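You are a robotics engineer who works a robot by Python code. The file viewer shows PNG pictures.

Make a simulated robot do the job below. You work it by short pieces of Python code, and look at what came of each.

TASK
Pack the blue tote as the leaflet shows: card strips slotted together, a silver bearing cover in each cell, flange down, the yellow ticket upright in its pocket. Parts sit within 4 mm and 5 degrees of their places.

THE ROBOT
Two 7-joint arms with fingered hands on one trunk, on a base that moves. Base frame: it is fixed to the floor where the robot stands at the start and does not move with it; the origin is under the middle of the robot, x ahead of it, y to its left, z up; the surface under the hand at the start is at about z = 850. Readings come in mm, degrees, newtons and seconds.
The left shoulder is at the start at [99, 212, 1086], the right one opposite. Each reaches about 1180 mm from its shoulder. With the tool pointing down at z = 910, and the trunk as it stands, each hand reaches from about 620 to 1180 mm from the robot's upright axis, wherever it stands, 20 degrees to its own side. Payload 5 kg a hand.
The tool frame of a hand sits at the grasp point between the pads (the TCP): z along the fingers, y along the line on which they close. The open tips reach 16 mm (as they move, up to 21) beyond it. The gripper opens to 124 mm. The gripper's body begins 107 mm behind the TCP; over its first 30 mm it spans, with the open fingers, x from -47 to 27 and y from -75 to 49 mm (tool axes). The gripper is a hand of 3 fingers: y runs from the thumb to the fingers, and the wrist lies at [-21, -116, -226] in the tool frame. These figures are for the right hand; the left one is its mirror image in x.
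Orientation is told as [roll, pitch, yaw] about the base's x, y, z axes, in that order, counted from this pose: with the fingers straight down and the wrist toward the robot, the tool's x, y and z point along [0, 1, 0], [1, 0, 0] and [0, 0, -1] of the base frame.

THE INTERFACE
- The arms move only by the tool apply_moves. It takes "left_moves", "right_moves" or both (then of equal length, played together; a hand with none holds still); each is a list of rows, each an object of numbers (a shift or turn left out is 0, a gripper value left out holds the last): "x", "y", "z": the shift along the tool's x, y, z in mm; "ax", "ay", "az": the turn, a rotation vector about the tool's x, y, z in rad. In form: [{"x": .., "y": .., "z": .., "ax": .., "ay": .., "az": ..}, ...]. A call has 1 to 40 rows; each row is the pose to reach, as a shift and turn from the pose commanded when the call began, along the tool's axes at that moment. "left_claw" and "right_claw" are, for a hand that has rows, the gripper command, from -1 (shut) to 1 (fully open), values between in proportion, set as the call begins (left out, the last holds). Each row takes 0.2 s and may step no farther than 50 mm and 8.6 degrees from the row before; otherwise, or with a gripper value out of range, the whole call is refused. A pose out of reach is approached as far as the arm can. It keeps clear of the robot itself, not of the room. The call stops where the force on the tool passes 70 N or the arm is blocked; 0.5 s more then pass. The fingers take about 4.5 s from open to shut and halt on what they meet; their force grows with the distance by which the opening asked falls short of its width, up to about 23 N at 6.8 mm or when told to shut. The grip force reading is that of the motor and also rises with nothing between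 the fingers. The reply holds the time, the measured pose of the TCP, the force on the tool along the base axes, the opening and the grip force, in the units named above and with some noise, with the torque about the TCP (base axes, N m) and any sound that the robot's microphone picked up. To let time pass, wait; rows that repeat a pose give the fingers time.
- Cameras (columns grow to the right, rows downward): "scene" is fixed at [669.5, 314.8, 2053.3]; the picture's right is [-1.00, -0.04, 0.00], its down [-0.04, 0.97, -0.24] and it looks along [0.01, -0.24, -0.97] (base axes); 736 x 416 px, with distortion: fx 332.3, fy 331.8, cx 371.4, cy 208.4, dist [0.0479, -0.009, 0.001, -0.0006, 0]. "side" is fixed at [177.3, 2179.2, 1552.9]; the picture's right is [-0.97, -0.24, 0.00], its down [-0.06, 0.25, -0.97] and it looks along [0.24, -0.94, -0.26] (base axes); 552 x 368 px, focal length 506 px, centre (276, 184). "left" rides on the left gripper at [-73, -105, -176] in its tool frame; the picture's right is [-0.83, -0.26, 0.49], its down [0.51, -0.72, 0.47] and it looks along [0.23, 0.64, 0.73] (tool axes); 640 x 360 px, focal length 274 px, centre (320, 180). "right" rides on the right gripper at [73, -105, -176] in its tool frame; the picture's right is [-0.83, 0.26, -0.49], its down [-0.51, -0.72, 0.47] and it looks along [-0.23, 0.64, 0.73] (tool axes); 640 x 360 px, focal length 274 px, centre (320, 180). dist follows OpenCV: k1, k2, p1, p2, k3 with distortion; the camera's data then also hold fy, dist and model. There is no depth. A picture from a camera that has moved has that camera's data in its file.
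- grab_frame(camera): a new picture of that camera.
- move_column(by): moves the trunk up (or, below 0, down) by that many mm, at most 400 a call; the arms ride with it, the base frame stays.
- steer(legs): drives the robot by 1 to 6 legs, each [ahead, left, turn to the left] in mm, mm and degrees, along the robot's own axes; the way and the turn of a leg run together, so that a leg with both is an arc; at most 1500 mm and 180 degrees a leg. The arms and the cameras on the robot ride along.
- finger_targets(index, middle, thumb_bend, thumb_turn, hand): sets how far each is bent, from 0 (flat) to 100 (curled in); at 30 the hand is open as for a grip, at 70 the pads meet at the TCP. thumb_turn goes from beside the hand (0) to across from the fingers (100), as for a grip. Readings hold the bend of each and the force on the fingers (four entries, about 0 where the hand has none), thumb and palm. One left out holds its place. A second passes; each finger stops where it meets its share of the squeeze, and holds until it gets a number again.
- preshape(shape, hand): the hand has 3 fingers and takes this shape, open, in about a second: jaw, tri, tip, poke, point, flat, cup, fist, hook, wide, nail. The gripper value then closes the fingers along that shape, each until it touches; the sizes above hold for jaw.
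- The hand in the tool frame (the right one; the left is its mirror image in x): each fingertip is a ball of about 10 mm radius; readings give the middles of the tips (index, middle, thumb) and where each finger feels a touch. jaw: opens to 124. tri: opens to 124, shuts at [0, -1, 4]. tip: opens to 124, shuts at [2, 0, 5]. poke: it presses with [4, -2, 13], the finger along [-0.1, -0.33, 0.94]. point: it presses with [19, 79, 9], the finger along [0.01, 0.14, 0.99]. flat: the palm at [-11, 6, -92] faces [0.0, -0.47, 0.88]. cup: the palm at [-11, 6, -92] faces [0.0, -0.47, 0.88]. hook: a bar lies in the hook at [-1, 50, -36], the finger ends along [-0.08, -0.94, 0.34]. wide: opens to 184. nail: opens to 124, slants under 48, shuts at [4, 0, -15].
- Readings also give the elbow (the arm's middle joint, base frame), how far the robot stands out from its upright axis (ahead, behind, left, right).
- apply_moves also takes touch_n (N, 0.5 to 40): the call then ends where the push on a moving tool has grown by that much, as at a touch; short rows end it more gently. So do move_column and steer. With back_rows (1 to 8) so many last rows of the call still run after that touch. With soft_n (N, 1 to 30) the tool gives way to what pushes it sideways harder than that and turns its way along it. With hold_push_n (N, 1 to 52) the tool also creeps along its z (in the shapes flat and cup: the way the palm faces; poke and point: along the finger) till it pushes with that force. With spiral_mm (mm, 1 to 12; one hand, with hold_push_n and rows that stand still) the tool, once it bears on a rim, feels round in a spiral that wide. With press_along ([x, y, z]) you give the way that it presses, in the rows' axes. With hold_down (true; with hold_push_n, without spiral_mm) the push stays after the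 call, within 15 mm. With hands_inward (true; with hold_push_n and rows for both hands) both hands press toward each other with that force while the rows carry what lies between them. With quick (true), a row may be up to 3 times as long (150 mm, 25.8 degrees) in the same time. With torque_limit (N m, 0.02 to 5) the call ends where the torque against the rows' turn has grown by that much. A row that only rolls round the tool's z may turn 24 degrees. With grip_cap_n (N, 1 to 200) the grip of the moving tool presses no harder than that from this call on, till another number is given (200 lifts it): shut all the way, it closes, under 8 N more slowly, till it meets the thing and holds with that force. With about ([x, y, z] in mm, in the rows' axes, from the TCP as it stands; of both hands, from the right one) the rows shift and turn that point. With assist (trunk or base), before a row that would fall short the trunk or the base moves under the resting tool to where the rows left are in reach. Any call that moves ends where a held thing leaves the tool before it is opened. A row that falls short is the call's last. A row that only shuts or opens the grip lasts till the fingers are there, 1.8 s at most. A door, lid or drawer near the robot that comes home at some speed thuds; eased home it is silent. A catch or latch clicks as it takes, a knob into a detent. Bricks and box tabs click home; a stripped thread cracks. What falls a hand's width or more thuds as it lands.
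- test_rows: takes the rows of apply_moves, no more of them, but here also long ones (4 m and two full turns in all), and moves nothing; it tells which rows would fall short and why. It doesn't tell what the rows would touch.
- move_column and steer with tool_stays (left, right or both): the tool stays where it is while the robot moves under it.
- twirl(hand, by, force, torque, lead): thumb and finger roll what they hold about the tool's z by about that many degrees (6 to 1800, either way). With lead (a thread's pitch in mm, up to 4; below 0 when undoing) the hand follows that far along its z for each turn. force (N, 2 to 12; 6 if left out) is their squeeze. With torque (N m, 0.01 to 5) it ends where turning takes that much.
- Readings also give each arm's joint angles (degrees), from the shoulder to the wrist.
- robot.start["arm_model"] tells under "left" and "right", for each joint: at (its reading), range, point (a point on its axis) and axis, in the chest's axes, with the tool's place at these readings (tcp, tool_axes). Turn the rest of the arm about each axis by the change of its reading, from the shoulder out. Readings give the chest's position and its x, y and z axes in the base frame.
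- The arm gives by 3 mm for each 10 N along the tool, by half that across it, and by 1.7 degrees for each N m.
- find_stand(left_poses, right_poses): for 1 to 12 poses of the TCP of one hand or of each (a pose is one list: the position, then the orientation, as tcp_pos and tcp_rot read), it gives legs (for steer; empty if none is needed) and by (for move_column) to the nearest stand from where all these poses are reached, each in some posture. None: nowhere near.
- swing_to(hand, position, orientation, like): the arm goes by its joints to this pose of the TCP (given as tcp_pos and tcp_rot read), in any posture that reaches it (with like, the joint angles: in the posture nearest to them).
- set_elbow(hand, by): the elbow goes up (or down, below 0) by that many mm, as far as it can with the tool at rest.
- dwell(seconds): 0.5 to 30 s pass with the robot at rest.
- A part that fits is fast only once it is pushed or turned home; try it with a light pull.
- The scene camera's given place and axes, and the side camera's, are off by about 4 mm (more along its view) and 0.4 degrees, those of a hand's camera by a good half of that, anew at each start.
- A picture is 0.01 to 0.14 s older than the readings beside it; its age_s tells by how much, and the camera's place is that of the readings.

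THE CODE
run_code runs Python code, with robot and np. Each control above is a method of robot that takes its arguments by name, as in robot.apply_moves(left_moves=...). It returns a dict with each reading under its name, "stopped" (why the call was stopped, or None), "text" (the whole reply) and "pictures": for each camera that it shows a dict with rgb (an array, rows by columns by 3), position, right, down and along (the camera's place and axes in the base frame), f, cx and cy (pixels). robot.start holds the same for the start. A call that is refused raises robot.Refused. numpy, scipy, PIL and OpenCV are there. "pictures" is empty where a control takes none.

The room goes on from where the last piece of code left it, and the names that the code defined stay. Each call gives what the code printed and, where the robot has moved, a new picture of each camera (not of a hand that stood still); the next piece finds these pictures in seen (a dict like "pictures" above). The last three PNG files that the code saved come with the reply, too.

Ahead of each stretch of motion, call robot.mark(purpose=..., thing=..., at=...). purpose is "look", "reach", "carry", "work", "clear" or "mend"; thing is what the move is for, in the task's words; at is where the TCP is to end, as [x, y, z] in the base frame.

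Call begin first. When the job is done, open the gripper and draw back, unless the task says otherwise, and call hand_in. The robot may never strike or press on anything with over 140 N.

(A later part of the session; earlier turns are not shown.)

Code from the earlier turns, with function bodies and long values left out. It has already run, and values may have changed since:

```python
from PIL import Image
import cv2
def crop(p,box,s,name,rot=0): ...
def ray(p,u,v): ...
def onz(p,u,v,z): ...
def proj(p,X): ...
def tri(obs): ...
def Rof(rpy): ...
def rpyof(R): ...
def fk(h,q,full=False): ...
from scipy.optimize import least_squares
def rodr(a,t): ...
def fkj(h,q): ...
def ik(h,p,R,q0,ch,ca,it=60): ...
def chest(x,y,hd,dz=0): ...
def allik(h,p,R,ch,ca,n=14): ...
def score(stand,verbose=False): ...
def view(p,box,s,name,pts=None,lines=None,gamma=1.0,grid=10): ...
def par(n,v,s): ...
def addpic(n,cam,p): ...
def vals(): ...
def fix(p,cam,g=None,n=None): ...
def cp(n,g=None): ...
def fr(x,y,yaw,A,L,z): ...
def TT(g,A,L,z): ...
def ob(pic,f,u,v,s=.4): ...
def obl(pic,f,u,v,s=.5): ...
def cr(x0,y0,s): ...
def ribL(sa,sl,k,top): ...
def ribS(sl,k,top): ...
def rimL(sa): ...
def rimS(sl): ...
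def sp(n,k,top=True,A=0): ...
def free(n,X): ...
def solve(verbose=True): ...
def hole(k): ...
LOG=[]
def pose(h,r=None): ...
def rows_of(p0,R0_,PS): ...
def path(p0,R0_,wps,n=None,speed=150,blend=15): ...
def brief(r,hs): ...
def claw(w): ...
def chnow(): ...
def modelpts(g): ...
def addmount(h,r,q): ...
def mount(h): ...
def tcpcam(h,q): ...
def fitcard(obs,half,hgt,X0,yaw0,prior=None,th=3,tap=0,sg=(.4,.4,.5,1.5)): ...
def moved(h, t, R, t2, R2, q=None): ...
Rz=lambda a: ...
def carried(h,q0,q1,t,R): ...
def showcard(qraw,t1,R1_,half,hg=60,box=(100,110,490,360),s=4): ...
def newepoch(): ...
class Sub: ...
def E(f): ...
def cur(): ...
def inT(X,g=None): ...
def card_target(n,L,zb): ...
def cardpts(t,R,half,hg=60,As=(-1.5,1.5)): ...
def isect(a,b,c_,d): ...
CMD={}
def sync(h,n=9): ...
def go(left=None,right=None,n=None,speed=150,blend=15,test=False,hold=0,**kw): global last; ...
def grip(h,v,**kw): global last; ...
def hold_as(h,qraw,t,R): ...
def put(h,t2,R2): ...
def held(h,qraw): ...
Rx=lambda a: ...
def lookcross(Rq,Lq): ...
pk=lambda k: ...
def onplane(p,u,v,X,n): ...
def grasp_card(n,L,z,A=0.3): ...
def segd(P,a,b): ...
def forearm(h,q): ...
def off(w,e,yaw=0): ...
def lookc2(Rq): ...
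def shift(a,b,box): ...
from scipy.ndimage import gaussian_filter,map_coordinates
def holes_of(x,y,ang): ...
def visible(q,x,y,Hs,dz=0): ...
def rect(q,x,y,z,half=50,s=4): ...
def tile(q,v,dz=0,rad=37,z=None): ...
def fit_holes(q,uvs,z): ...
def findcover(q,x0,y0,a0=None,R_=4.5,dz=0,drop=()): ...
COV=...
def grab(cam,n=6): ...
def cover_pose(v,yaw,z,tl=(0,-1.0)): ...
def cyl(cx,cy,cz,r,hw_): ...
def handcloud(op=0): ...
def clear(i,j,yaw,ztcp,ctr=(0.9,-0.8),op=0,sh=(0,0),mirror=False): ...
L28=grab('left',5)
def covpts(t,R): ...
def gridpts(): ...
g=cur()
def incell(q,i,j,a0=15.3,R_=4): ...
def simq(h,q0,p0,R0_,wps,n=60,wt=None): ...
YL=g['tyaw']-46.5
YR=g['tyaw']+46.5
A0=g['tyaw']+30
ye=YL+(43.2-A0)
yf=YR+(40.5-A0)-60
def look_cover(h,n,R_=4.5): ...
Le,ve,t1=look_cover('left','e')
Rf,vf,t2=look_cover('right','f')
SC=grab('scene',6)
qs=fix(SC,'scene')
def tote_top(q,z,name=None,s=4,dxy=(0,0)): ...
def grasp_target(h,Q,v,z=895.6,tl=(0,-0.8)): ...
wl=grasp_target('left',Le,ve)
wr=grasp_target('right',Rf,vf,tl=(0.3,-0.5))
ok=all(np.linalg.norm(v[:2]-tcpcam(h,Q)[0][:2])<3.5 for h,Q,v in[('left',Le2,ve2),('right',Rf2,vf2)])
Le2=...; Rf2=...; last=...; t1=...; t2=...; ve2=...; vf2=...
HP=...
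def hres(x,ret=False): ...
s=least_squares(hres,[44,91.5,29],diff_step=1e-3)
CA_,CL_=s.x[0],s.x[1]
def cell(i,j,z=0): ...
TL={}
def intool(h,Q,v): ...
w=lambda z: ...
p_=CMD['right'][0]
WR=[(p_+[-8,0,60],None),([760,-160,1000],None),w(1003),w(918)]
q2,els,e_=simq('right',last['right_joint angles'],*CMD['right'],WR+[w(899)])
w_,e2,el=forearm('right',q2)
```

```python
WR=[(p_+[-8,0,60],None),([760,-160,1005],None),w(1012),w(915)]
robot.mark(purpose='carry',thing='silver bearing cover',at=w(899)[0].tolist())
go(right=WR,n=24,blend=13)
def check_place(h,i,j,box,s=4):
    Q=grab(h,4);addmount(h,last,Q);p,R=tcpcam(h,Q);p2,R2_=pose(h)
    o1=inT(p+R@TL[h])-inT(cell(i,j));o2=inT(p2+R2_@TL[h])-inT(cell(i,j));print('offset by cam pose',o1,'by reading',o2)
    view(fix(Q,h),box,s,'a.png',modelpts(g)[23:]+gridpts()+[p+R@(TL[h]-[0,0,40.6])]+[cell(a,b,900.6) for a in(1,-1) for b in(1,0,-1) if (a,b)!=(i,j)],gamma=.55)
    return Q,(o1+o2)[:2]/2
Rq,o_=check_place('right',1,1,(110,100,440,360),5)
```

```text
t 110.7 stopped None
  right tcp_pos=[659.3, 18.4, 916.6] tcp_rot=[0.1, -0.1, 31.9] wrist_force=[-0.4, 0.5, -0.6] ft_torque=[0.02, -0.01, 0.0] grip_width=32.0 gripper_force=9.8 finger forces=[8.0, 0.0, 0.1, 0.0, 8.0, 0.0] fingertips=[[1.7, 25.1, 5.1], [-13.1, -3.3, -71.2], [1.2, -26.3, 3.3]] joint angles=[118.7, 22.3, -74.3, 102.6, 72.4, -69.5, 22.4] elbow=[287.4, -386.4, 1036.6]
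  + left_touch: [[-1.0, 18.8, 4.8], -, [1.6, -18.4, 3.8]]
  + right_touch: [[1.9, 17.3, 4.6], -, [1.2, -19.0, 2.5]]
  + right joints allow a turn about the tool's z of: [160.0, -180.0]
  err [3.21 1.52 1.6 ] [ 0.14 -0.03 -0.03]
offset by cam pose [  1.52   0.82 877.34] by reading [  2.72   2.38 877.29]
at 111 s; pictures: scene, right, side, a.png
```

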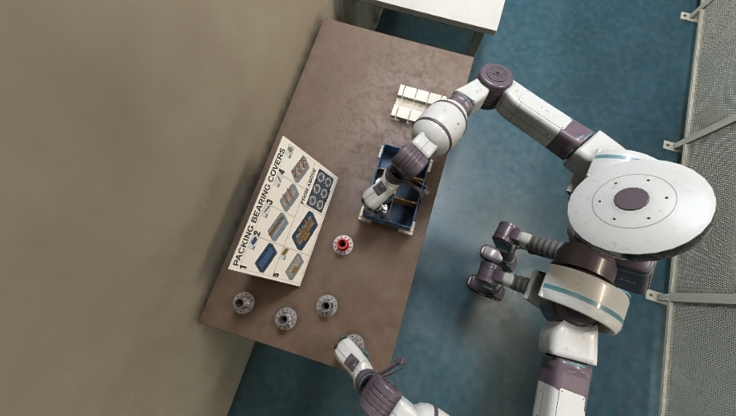

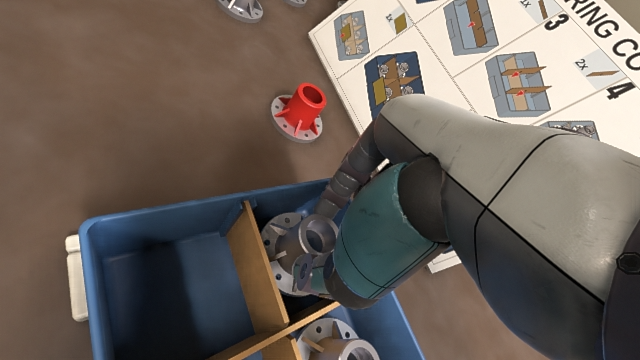

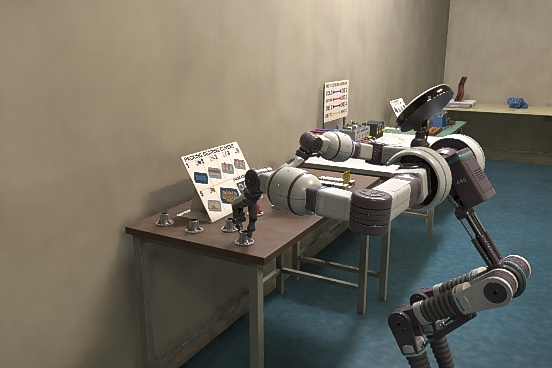

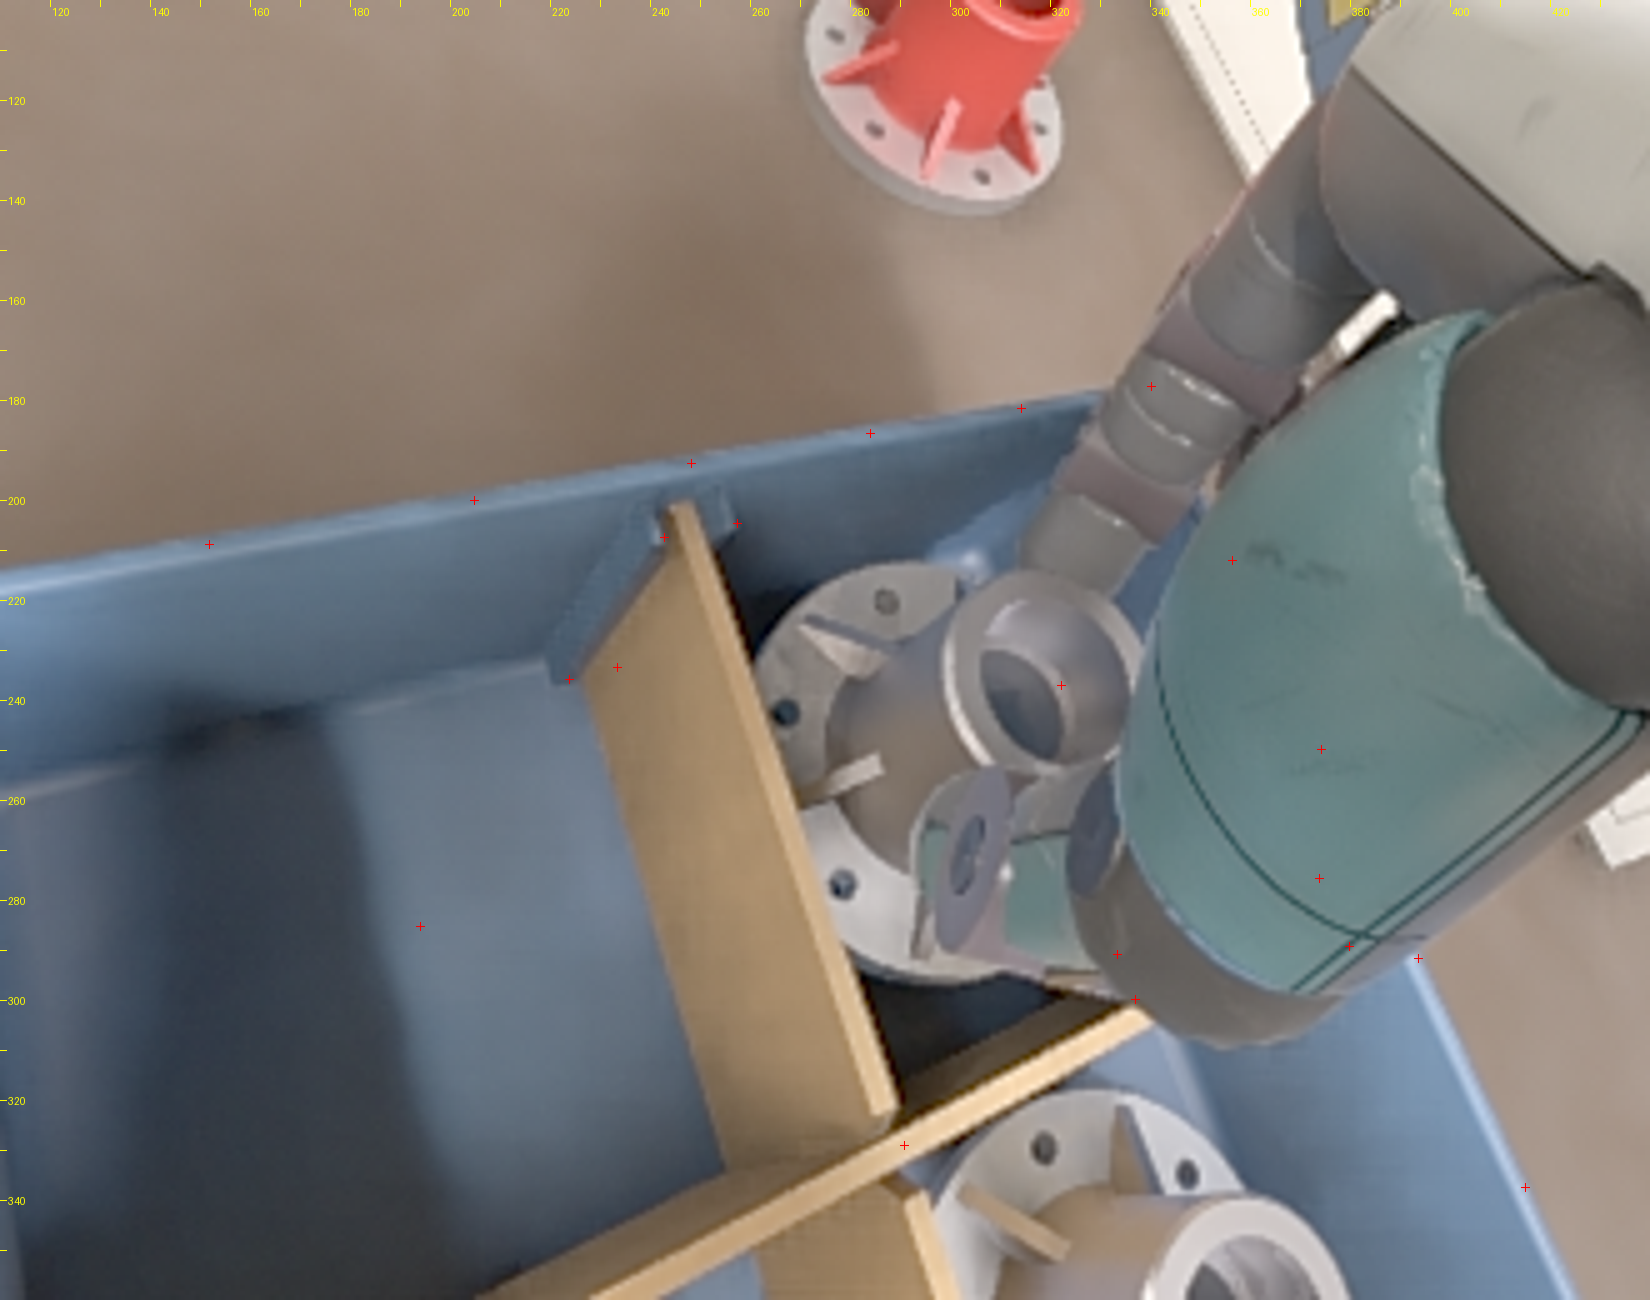

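```python
c=cr(110,100,5);q=fix(Rq,'right')
print('far rim A',[inT(onz(q,*c(*x),g['zr']))[0].round(1) for x in[(1411,960),(1517,1187),(1565,1285)]],'left rim L',[inT(onz(q,*c(*x),g['zr']))[1].round(1) for x in[(209,545),(691,463),(1021,409)]])
print('crossing',inT(onz(q,*c(897,1148),913.6)))
def two_holes(q,uvs,z,guess):
    X=np.array([onz(q,*uv,z)[:2] for uv in uvs]);x0=least_squares(lambda v:np.linalg.norm(X-v,axis=1)-29,guess[:2]).x
    a=np.arctan2(*(X-x0).T[::-1]);return inT(np.r_[x0,0])[:2],(np.degrees(np.angle(np.exp(6j*a).sum())/6)-g['tyaw'])%60-30,np.linalg.norm(X[0]-X[1])
print('first cover',two_holes(q,[c(1043,1148),c(1187,1173)],860,cell(1,0)))
p,R=tcpcam('right',Rq)
print('held',two_holes(q,[c(887,602),c(785,713),c(843,885)],(p+R@TL['right'])[2],cell(1,1)),'top',inT(onz(q,*c(1053,680),(p+R@TL['right'])[2]+40.6)))
def lower(h,dAL,z=894.5):
    pc,Rc=CMD[h];t1=pc+Rz(g['tyaw'])@[dAL[0],dAL[1],0]
    return go(**{h:[(t1-[0,0,5],Rc),(np.r_[t1[:2],z],Rc)]},n=6,blend=1.5,touch_n=2.0)
_=lower('right',(-2.2,-1.4),893.5)
Rq,o_=check_place('right',1,1,(110,100,440,360),5)
```

```text
far rim A [np.float64(86.5), np.float64(86.6), np.float64(87.0)] left rim L [np.float64(137.9), np.float64(138.1), np.float64(137.9)]
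crossing [ -0.98  45.84 913.6 ]
first cover (array([46.1 , -0.59]), np.float64(-1.6193702452297885), np.float64(29.287814985829613))
held (array([45.33, 93.47]), np.float64(-0.7925261723185635), np.float64(29.062054996365273)) top [ 44.35  93.61 917.94]
t 112.4 stopped stopped in row 6 (right hand): the force on the tool changed by as much as was asked; the commanded pose now lies on the row's line, as far along as the tool got
  right tcp_pos=[654.5, 17.1, 900.6] tcp_rot=[0.1, -0.1, 31.9] wrist_force=[-0.6, -0.6, -0.3] ft_torque=[-0.01, -0.05, 0.01] grip_width=31.8 gripper_force=10.0 finger forces=[8.2, 0.1, 0.0, 0.1, 8.3, 0.0] fingertips=[[2.4, 23.7, 4.7], [-13.1, -3.3, -71.2], [1.2, -26.3, 3.3]] joint angles=[117.4, 22.7, -74.7, 103.6, 71.0, -68.9, 22.8] elbow=[281.6, -389.3, 1025.5]
  + left_touch: [[-0.6, 17.7, 4.5], -, [1.2, -18.9, 4.2]]
  + right_touch: [[2.4, 18.0, 4.8], -, [0.9, -18.8, 3.3]]
  + right joints allow a turn about the tool's z of: [180.0, -180.0]
  + stopped in row 6 (right hand): the force on the tool changed by as much as was asked; the commanded pose now lies on the row's line, as far along as the tool got
right cmd-meas [ 0.14 -0.15  0.28] [-0.28  0.12  0.02] rms 0.42286975045600156
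offset by cam pose [ -2.92  -0.02 861.54] by reading [ -1.6   -0.09 861.29]
at 112 s; pictures: scene, right, side, a.png
```

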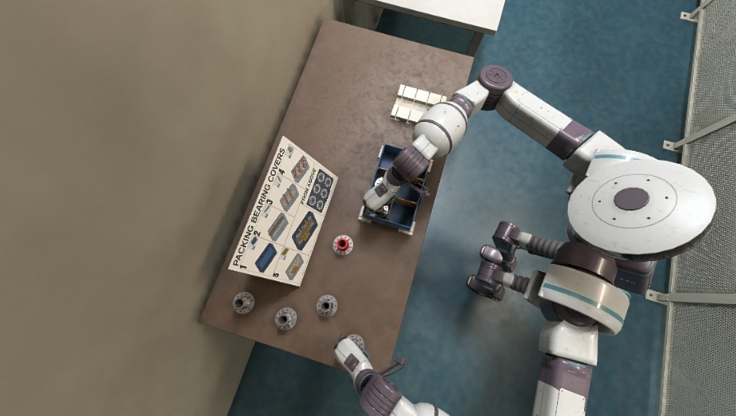

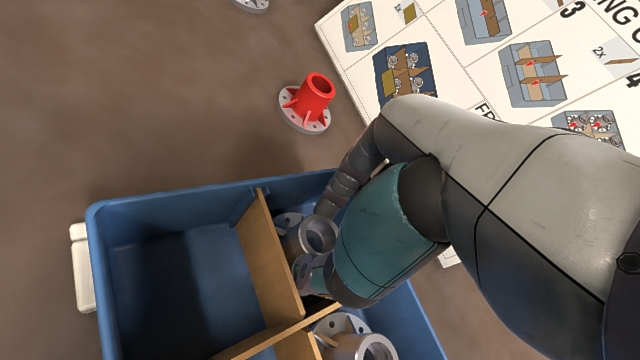

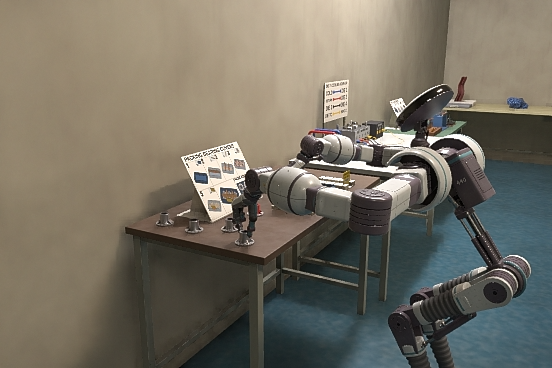

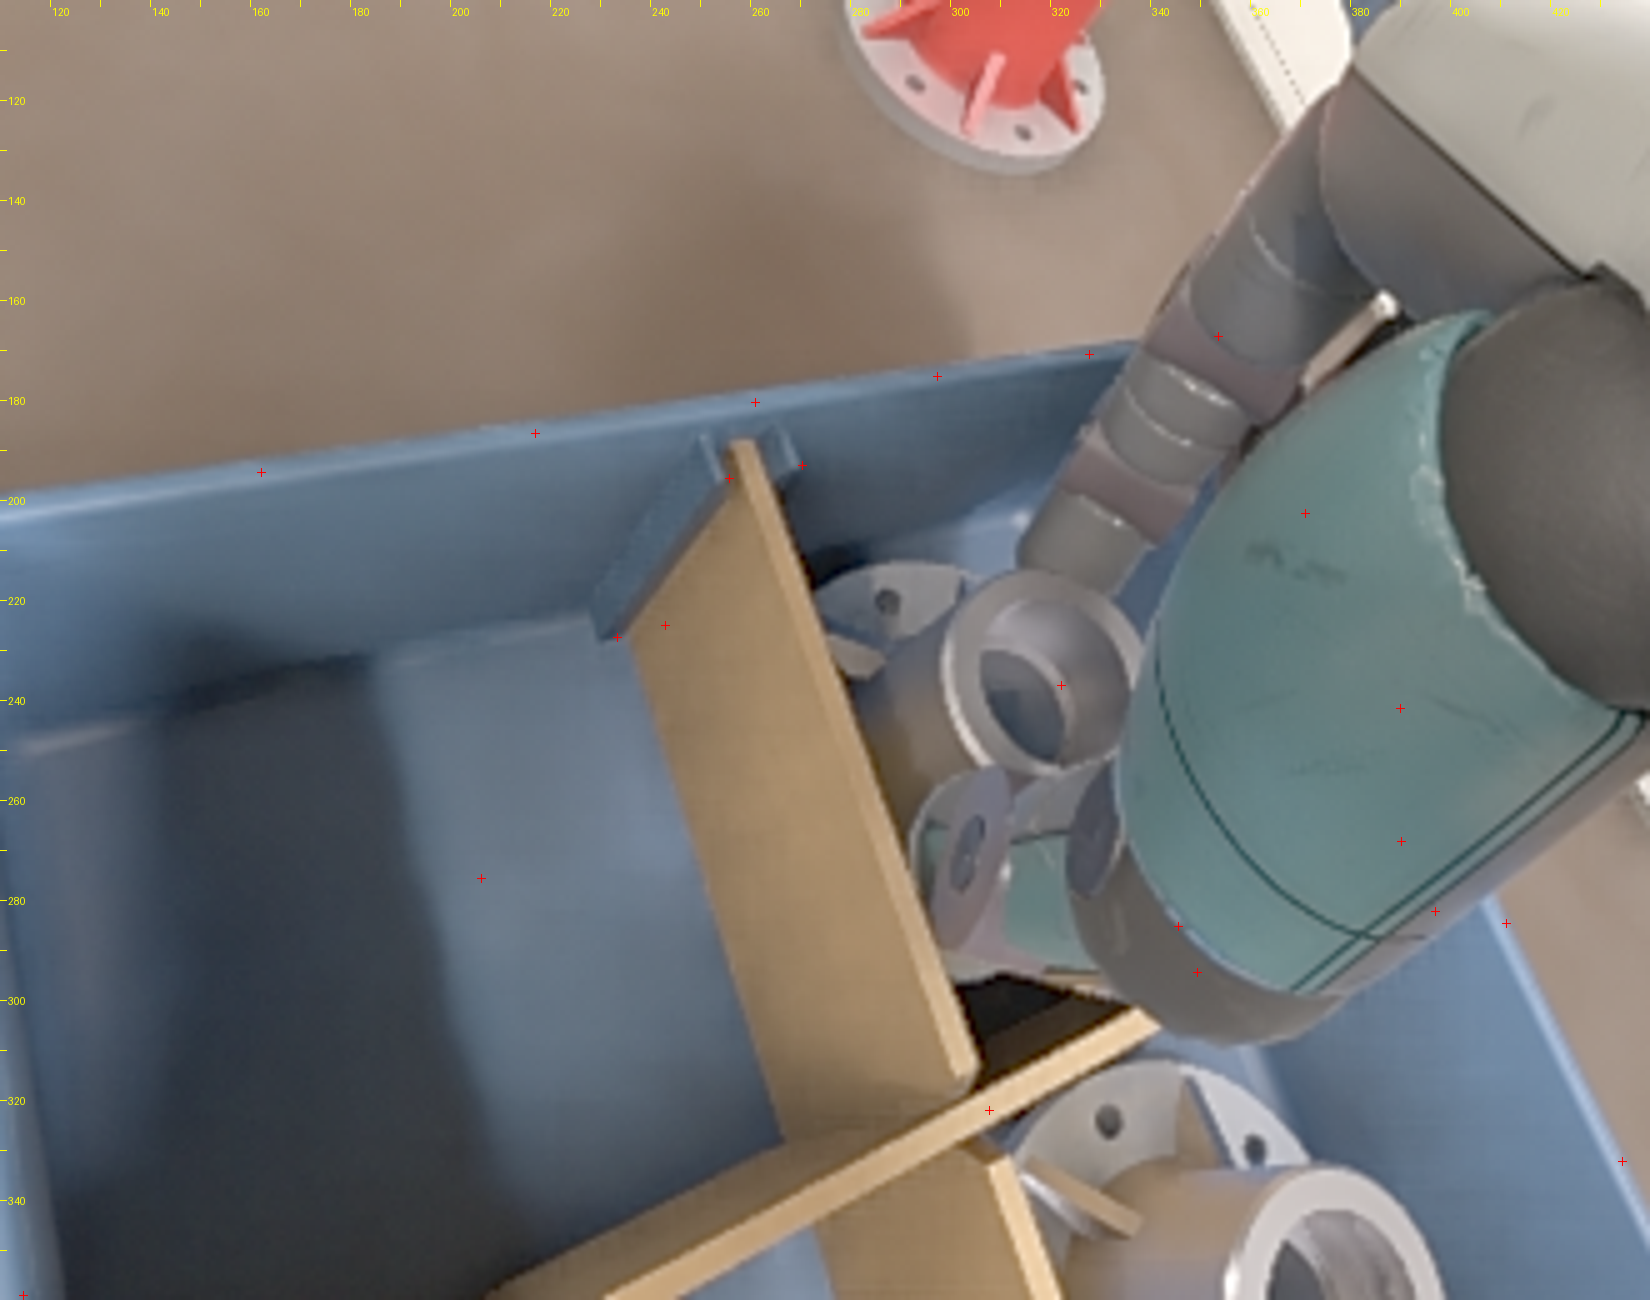

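```python
robot.mark(purpose='clear',thing='silver bearing cover',at=cell(1,0,950).tolist())
grip('right',claw(40))
p_=CMD['right'][0];dp=cell(1,0)+Rz(g['tyaw'])@[3,-0.6,0]
go(right=[(p_+[0,0,58],None),cover_pose(dp,YR,958,(1,-1)),cover_pose(dp,YR,945,(1,-1))],n=10,blend=9)
Rq=grab('right',5);addmount('right',last,Rq);q=fix(Rq,'right')
view(q,(170,110,440,360),5.5,'a.png',modelpts(g)[23:]+gridpts()+[cell(1,j,900.6) for j in(1,0)],gamma=.55)
_=tote_top(q,913.6,'b.png');v1=incell(q,1,1);v2=incell(q,1,0,R_=5)
```

```text
t 113.9 stopped None
  right tcp_pos=[654.4, 17.0, 900.7] tcp_rot=[0.1, -0.1, 31.9] wrist_force=[-0.4, -0.4, 0.9] ft_torque=[0.01, 0.0, -0.03] grip_width=40.0 gripper_force=0.1 finger forces=[0.1, 0.0, 0.1, 0.0, 0.1, 0.1] fingertips=[[0.4, 30.1, 5.7], [-13.5, -5.2, -58.7], [0.7, -30.8, 3.1]] joint angles=[117.4, 22.7, -74.7, 103.6, 71.0, -69.0, 22.8] elbow=[281.6, -389.3, 1025.5]
  + left_mean force: [-0.03, -0.05, -0.11]
  + left_touch: [[-0.3, 17.7, 5.2], -, [1.6, -19.1, 3.5]]
  + right_mean force: [-0.08, 0.15, -0.19]
  + right joints allow a turn about the tool's z of: [180.0, -180.0]
t 116.2 stopped None
  right tcp_pos=[634.5, -75.6, 945.7] tcp_rot=[0.1, -0.1, 31.9] wrist_force=[0.3, 0.2, 1.2] ft_torque=[0.03, 0.02, 0.0] grip_width=39.8 gripper_force=0.0 finger forces=[0.1, 0.0, 0.0, 0.1, 0.1, 0.0] fingertips=[[0.4, 30.1, 5.7], [-12.7, -5.4, -57.4], [0.7, -30.8, 3.1]] joint angles=[118.8, 31.4, -70.3, 104.8, 78.7, -71.0, 14.9] elbow=[231.5, -436.3, 1044.6]
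  + left_touch: [[-1.6, 17.5, 5.2], -, [1.3, -19.2, 4.3]]
  + right joints allow a turn about the tool's z of: [180.0, -170.0]
  err [-1.03 -0.39  0.7 ] [ 0.14 -0.03 -0.03]
cell 1 1 offset [-4.46 -3.26] ang 9.9 [ 0.   -0.    0.01  0.36  0.04  0.17]
cell 1 0 offset [2.49 0.09] ang -2.5 [-0.    0.22  0.27  0.14  0.47  0.  ]
at 116 s; pictures: scene, right, side, a.png, b.png
```

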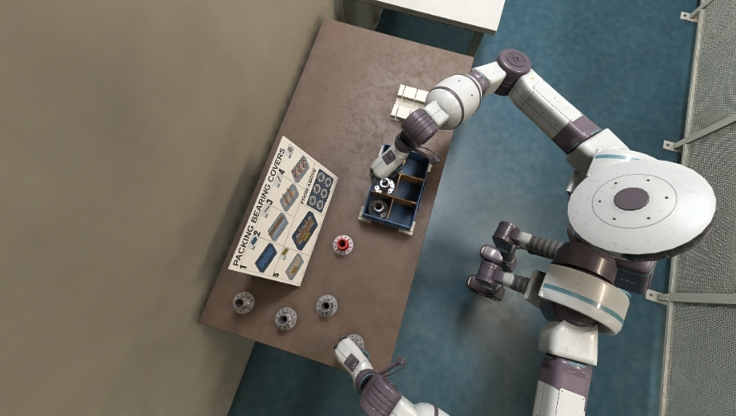

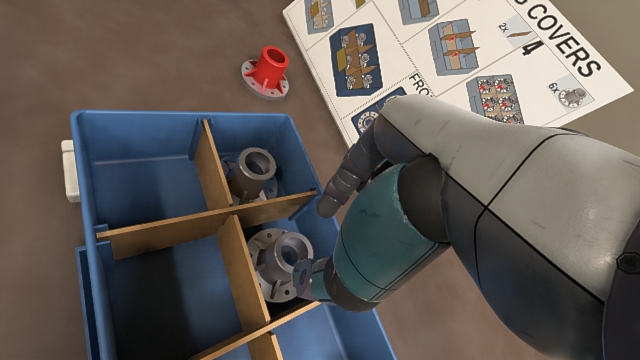

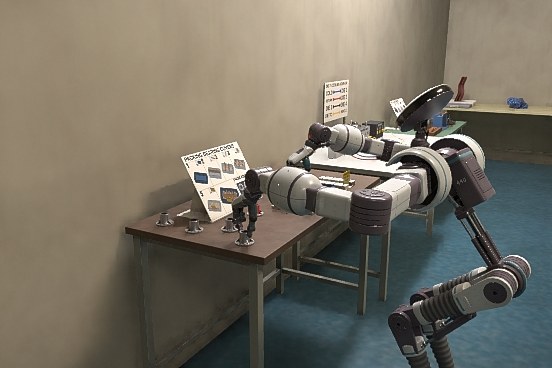

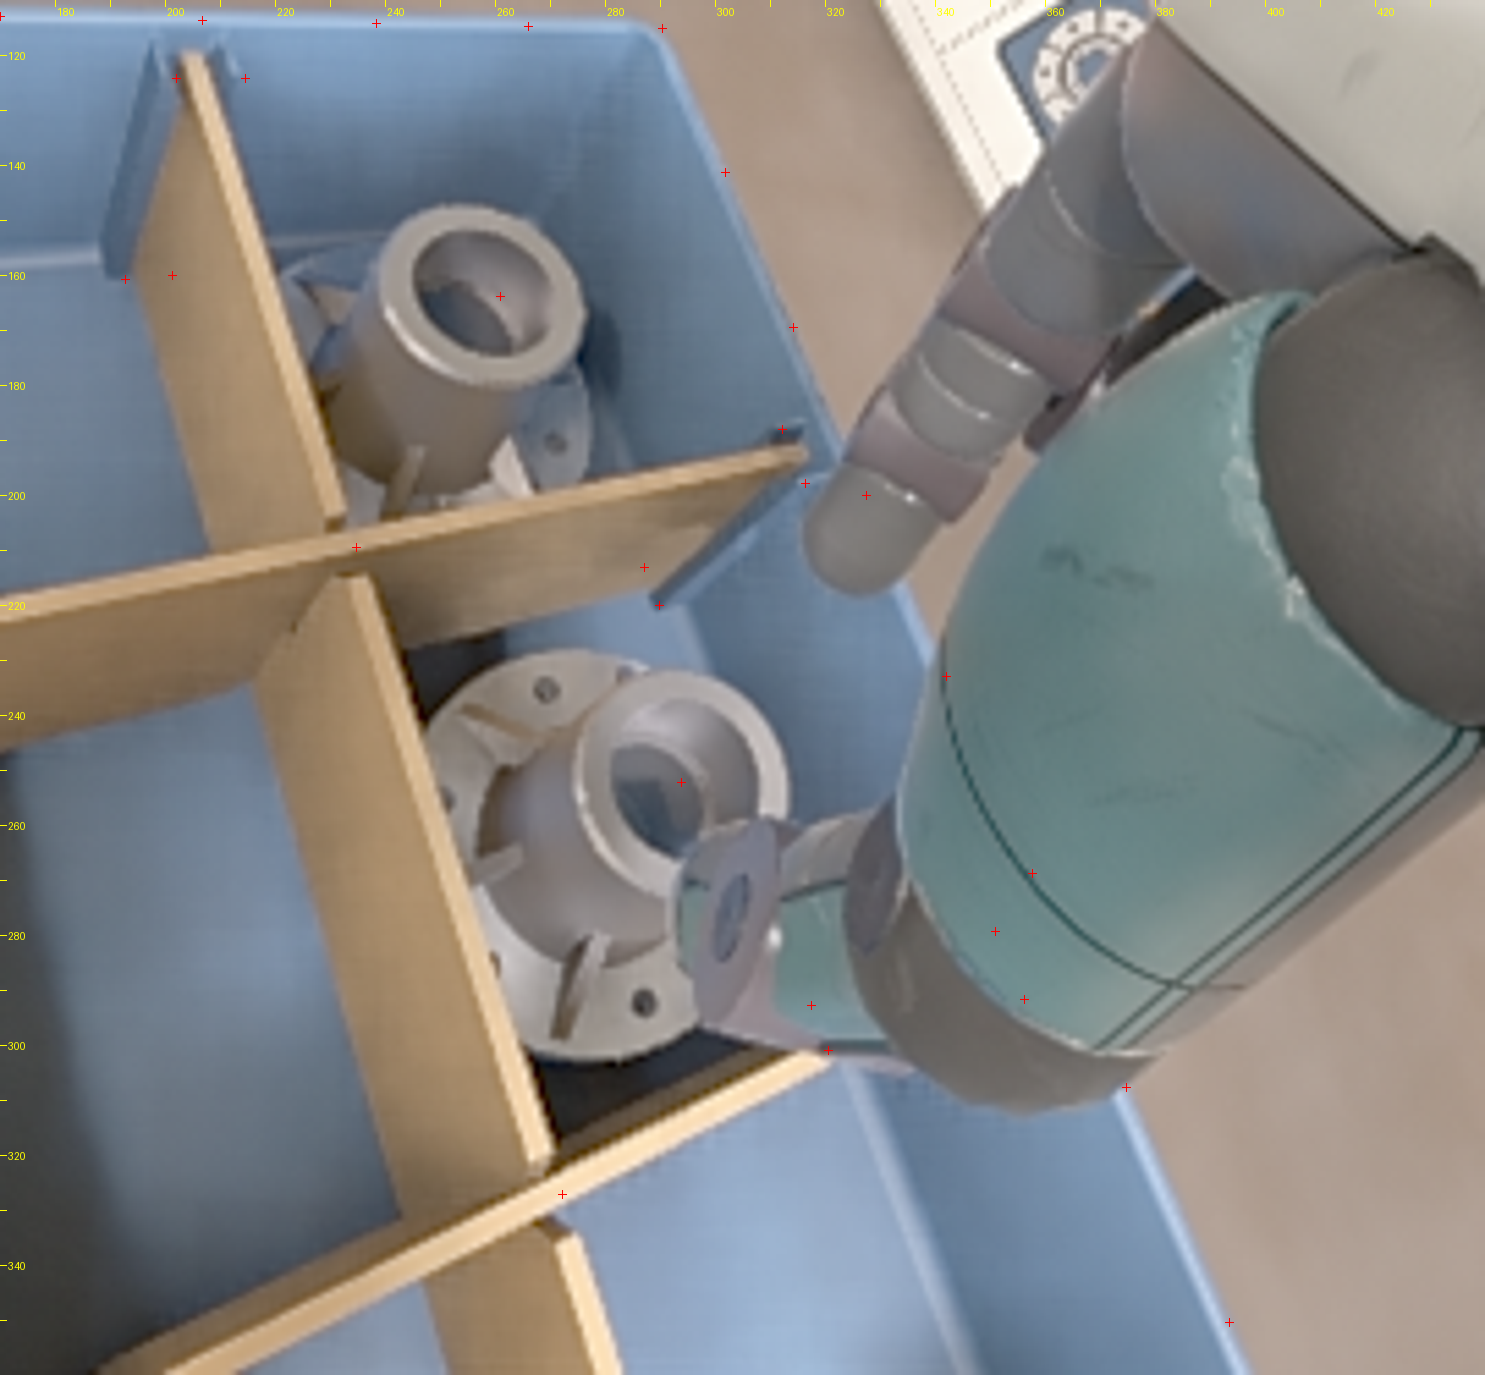

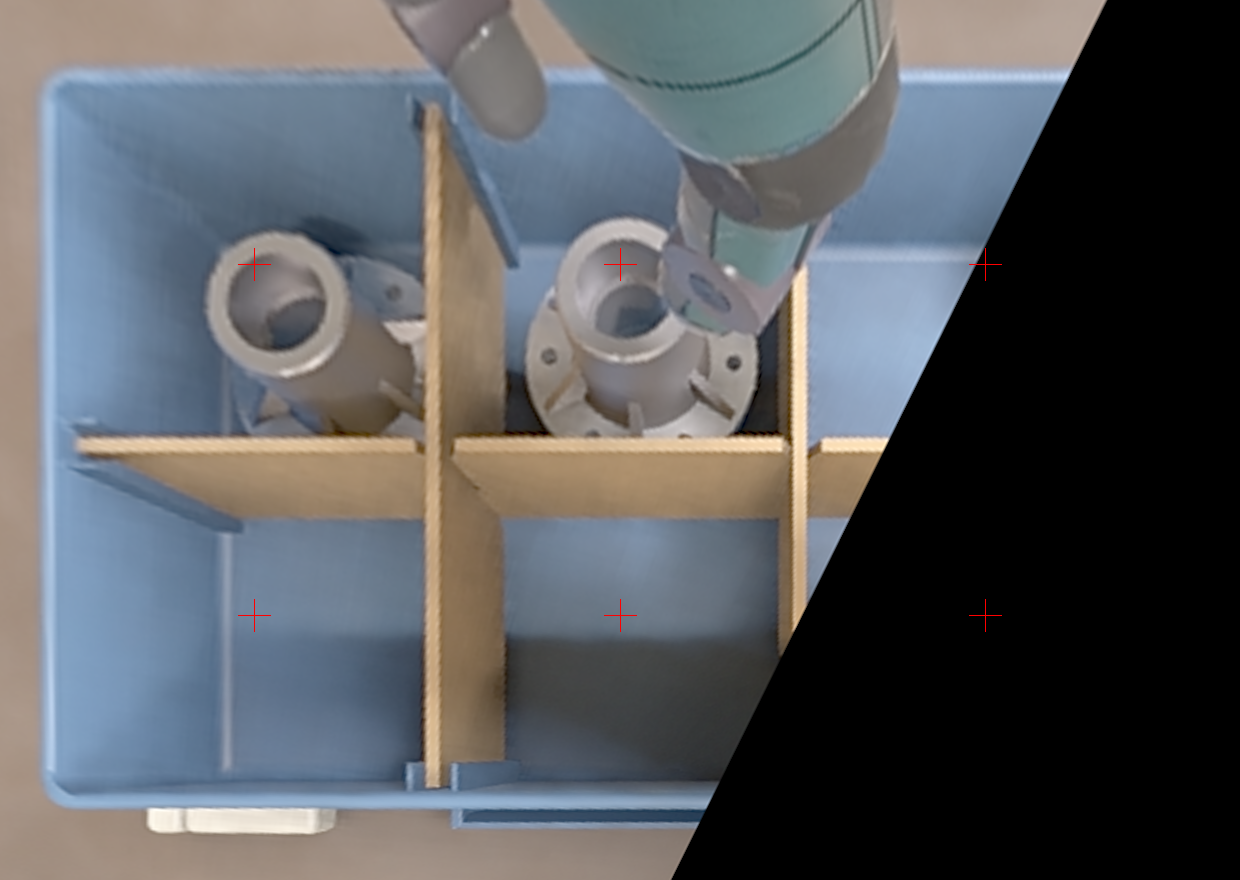

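```python
newepoch();addpic('R31','right',Rq);c=cr(170,110,5.5)
for f,uv in [(ribS(1,-1,1),(166,74)),(ribS(1,1,1),(236,74)),(ribS(1,-1,0),(118,276)),(ribL(1,1,1,1),(778,424)),(ribL(1,1,-1,1),(800,479)),(ribL(1,1,-1,0),(653,602))]: ob('R31',E(f),*c(*uv))
for f,uv in [(rimS(1),(202,17)),(rimS(1),(528,23)),(rimL(1),(718,172)),(rimL(1),(787,327)),(rimL(1),(1135,1130)),(rimL(1),(1221,1322))]: obl('R31',E(f),*c(*uv))
solve(False);g=cur();q=cp('R31');print(g['tx'],g['ty'],g['tyaw'],q['position']-fix(Rq,'right')['position'])
print('holes mid',inT((onz(q,*c(546,690),860)+onz(q,*c(645,1003),860))/2),np.linalg.norm(onz(q,*c(546,690),860)-onz(q,*c(645,1003),860)))
def hubtile(q,i,j,z=900.6,s=8,half=30,rads=(13.2,18.2)):
    A,L=np.meshgrid(np.arange(half,-half,-1/s)-.5/s,np.arange(half,-half,-1/s)-.5/s,indexing='ij')
    X=np.c_[A.ravel(),L.ravel(),np.zeros(A.size)]@Rz(g['tyaw']).T+cell(i,j,z)
    uv=proj(q,X).reshape(A.shape+(2,)).astype(np.float32)-.5
    im=(255*(cv2.remap(q['f32'].astype(np.float32),uv[...,0],uv[...,1],cv2.INTER_CUBIC).clip(0,255)/255)**.55).astype(np.uint8)
    for r_ in rads: cv2.circle(im,(half*s,half*s),int(r_*s),(0,255,0),1)
    cv2.drawMarker(im,(half*s,half*s),(255,0,0),cv2.MARKER_CROSS,8*s,1);return im
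Image.fromarray(np.hstack([hubtile(q,1,1),hubtile(q,1,0),hubtile(q,1,0,860,6,40,(29,36.5))])).save('a.png')
```

```text
587.9834234602511 -61.34847740035891 -14.575429351162118 [ 0.01 -0.01 -0.  ]
holes mid [ 46.64  -0.62 860.  ] 58.26505455828495
at 116 s; pictures: a.png
```

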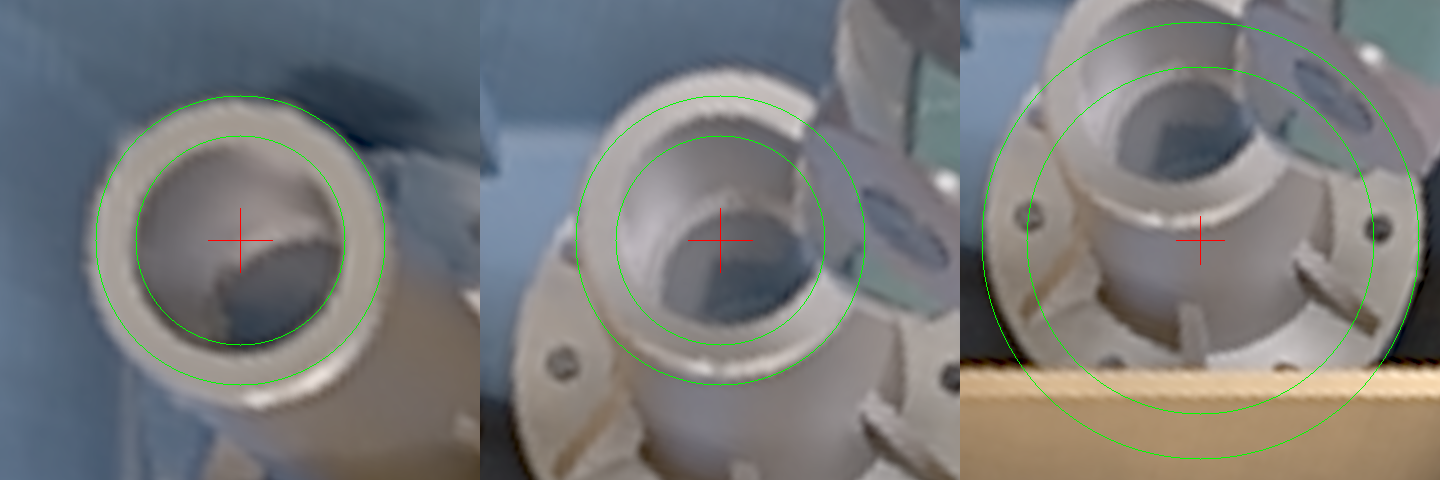

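```python
kp,kR=grasp_card('k',0,926)
def carry_path(i,j,pre=()):
    w=lambda z:cover_pose(cell(i,j),YL,z,TL['left'])
    return [(np.r_[CMD['left'][0][:2],1000],None)]+list(pre)+[w(1012),w(915)]
WL=carry_path(1,-1);WR=[(CMD['right'][0]+[-25,-45,35],None),(kp+[0,0,60],kR)]
for h,W in(('left',WL),('right',WR+[(kp,kR)])):
    q2,els,e_=simq(h,last[h+'_joint angles'],*CMD[h],W);print(q2,els[:,2].min(),els[-1],e_)
go(left=WL,right=WR,n=30,test=True)
```

```text
[120.89  36.37 -76.75 110.16  66.78 -71.52  39.04] 1056.8781295536016 [ 598.78  382.83 1056.88] 4.8072532862372356e-08
[112.37  73.18 -66.57 125.85  64.64 -69.82  44.53] 1043.8413009673254 [ -96.86 -535.3  1059.11] 1.2526319867002363e-08
every row is in reach
left fingertips at the last pose, as now bent (base frame): [[618.0, -185.0, 910.0], [617.0, -155.0, 986.0], [593.0, -139.0, 911.0]]
right fingertips at the last pose, as now bent (base frame): [[469.0, -393.0, 983.0], [427.0, -396.0, 1042.0], [410.0, -378.0, 980.0]]
at 116 s; pictures: scene, side
```

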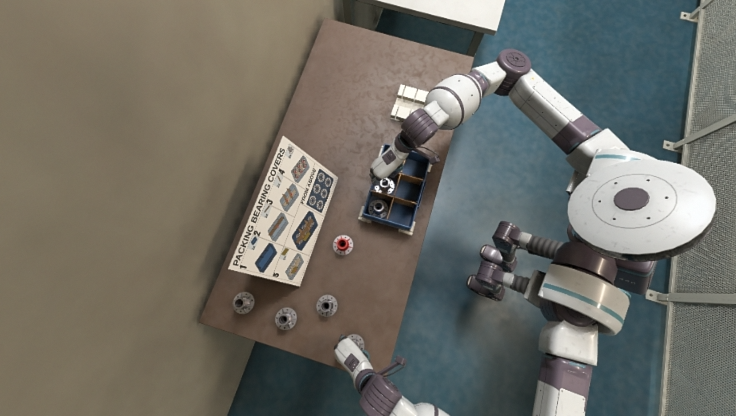

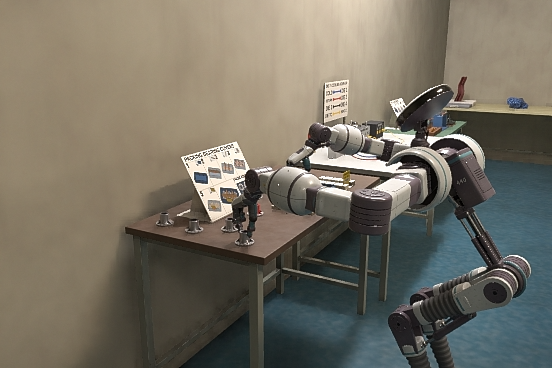

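```python
robot.mark(purpose='carry',thing='silver bearing cover',at=cell(1,-1,900).tolist())
go(left=WL,right=WR,n=32,blend=13)
def rimshift(q,sides):
    # outer silhouette of the rim against the bench, for walls seen from inside
    out={}
    B=q['f32'][...,2]-q['f32'][...,0];B=B/(q['f32'].mean(2)+10)
    for ax,s in sides:
        vals_=[];h_=g['hw'] if ax==0 else g['hl'];oth=g['hl'] if ax==0 else g['hw']
        for t_ in np.arange(-oth+15,oth-15,4):
            ds=np.arange(-6,9,.1);X=np.array([TT(g,s*(h_+d),t_,g['zr']) if ax==0 else TT(g,t_,s*(h_+d),g['zr']) for d in ds]);uv=proj(q,X)
            if (uv<2).any() or (uv>[638,358]).any(): continue
            b=map_coordinates(B,[uv[:,1]-.5,uv[:,0]-.5],order=1);hi=b[:25].mean();lo=b[-25:].mean()
            if hi<.2 or lo>-.1 or b[:25].std()>.1 or b[-25:].std()>.04: continue
            vals_.append((t_,ds[np.argmax(b<(hi*.6+lo)/2)]))
        if len(vals_)>3: v=np.array(vals_);out[(ax,s)]=(round(s*(np.median(v[:,1])-1.4),1),round(v[:,1].std(),1),len(v))
    return out
print(rimshift(cp('R31'),[(0,1),(1,1)]),rimshift(fix(L28,'left'),[(0,1),(1,-1)]))
Lq,o_=check_place('left',1,-1,(220,110,550,360),5);print(rimshift(fix(Lq,'left'),[(0,1),(1,-1)]))
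Rk=grab('right',4);addmount('right',last,Rk);view(fix(Rk,'right'),(0,0,440,360),3.5,'b.png',modelpts(g)[12:],gamma=.7)
```

```text
t 123.0 stopped None
  left tcp_pos=[605.1, -163.1, 913.0] tcp_rot=[0.0, -0.1, -61.1] wrist_force=[0.4, 0.5, -1.4] ft_torque=[0.0, 0.0, 0.01] grip_width=30.7 gripper_force=10.3 finger forces=[8.8, 0.0, 0.1, 0.1, 8.6, 0.0] fingertips=[[-1.8, 23.9, 5.6], [12.8, -2.2, -70.5], [-1.5, -28.9, 3.6]] joint angles=[120.3, 36.3, -76.2, 110.5, 66.4, -71.9, 39.1] elbow=[598.8, 381.0, 1053.0]
  right tcp_pos=[441.4, -385.3, 985.3] tcp_rot=[0.1, -4.3, -15.0] wrist_force=[0.3, 0.0, -0.1] ft_torque=[0.01, 0.0, -0.01] grip_width=39.8 gripper_force=0.1 finger forces=[0.0, 0.0, 0.0, 0.1, 0.0, 0.0] fingertips=[[0.4, 30.1, 5.7], [-12.7, -5.4, -57.4], [0.7, -30.8, 3.1]] joint angles=[117.0, 71.7, -63.6, 124.3, 70.2, -75.1, 42.4] elbow=[-83.2, -539.6, 1073.8]
  + left_touch: [[-0.7, 17.9, 5.4], -, [1.2, -20.8, 4.7]]
  + left joints allow a turn about the tool's z of: [200.0, -140.0]
  + right joints allow a turn about the tool's z of: [130.0, -210.0]
  err [-2.12 -0.2  -2.  ] [-0.09 -0.05 -0.03]
  err [ 1.3   0.58 -0.7 ] [0.12 0.07 0.24]
{(0, 1): (np.float64(0.5), np.float64(0.3), 29), (1, 1): (np.float64(0.6), np.float64(0.1), 37)} {(0, 1): (np.float64(1.1), np.float64(0.6), 30), (1, -1): (np.float64(-0.4), np.float64(0.1), 36)}
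offset by cam pose [ -0.65   0.11 874.54] by reading [ -1.95  -0.78 873.56]
{(0, 1): (np.float64(3.3), np.float64(0.2), 13), (1, -1): (np.float64(-1.7), np.float64(0.1), 34)}
at 123 s; pictures: scene, right, left, side, a.png, b.png
```

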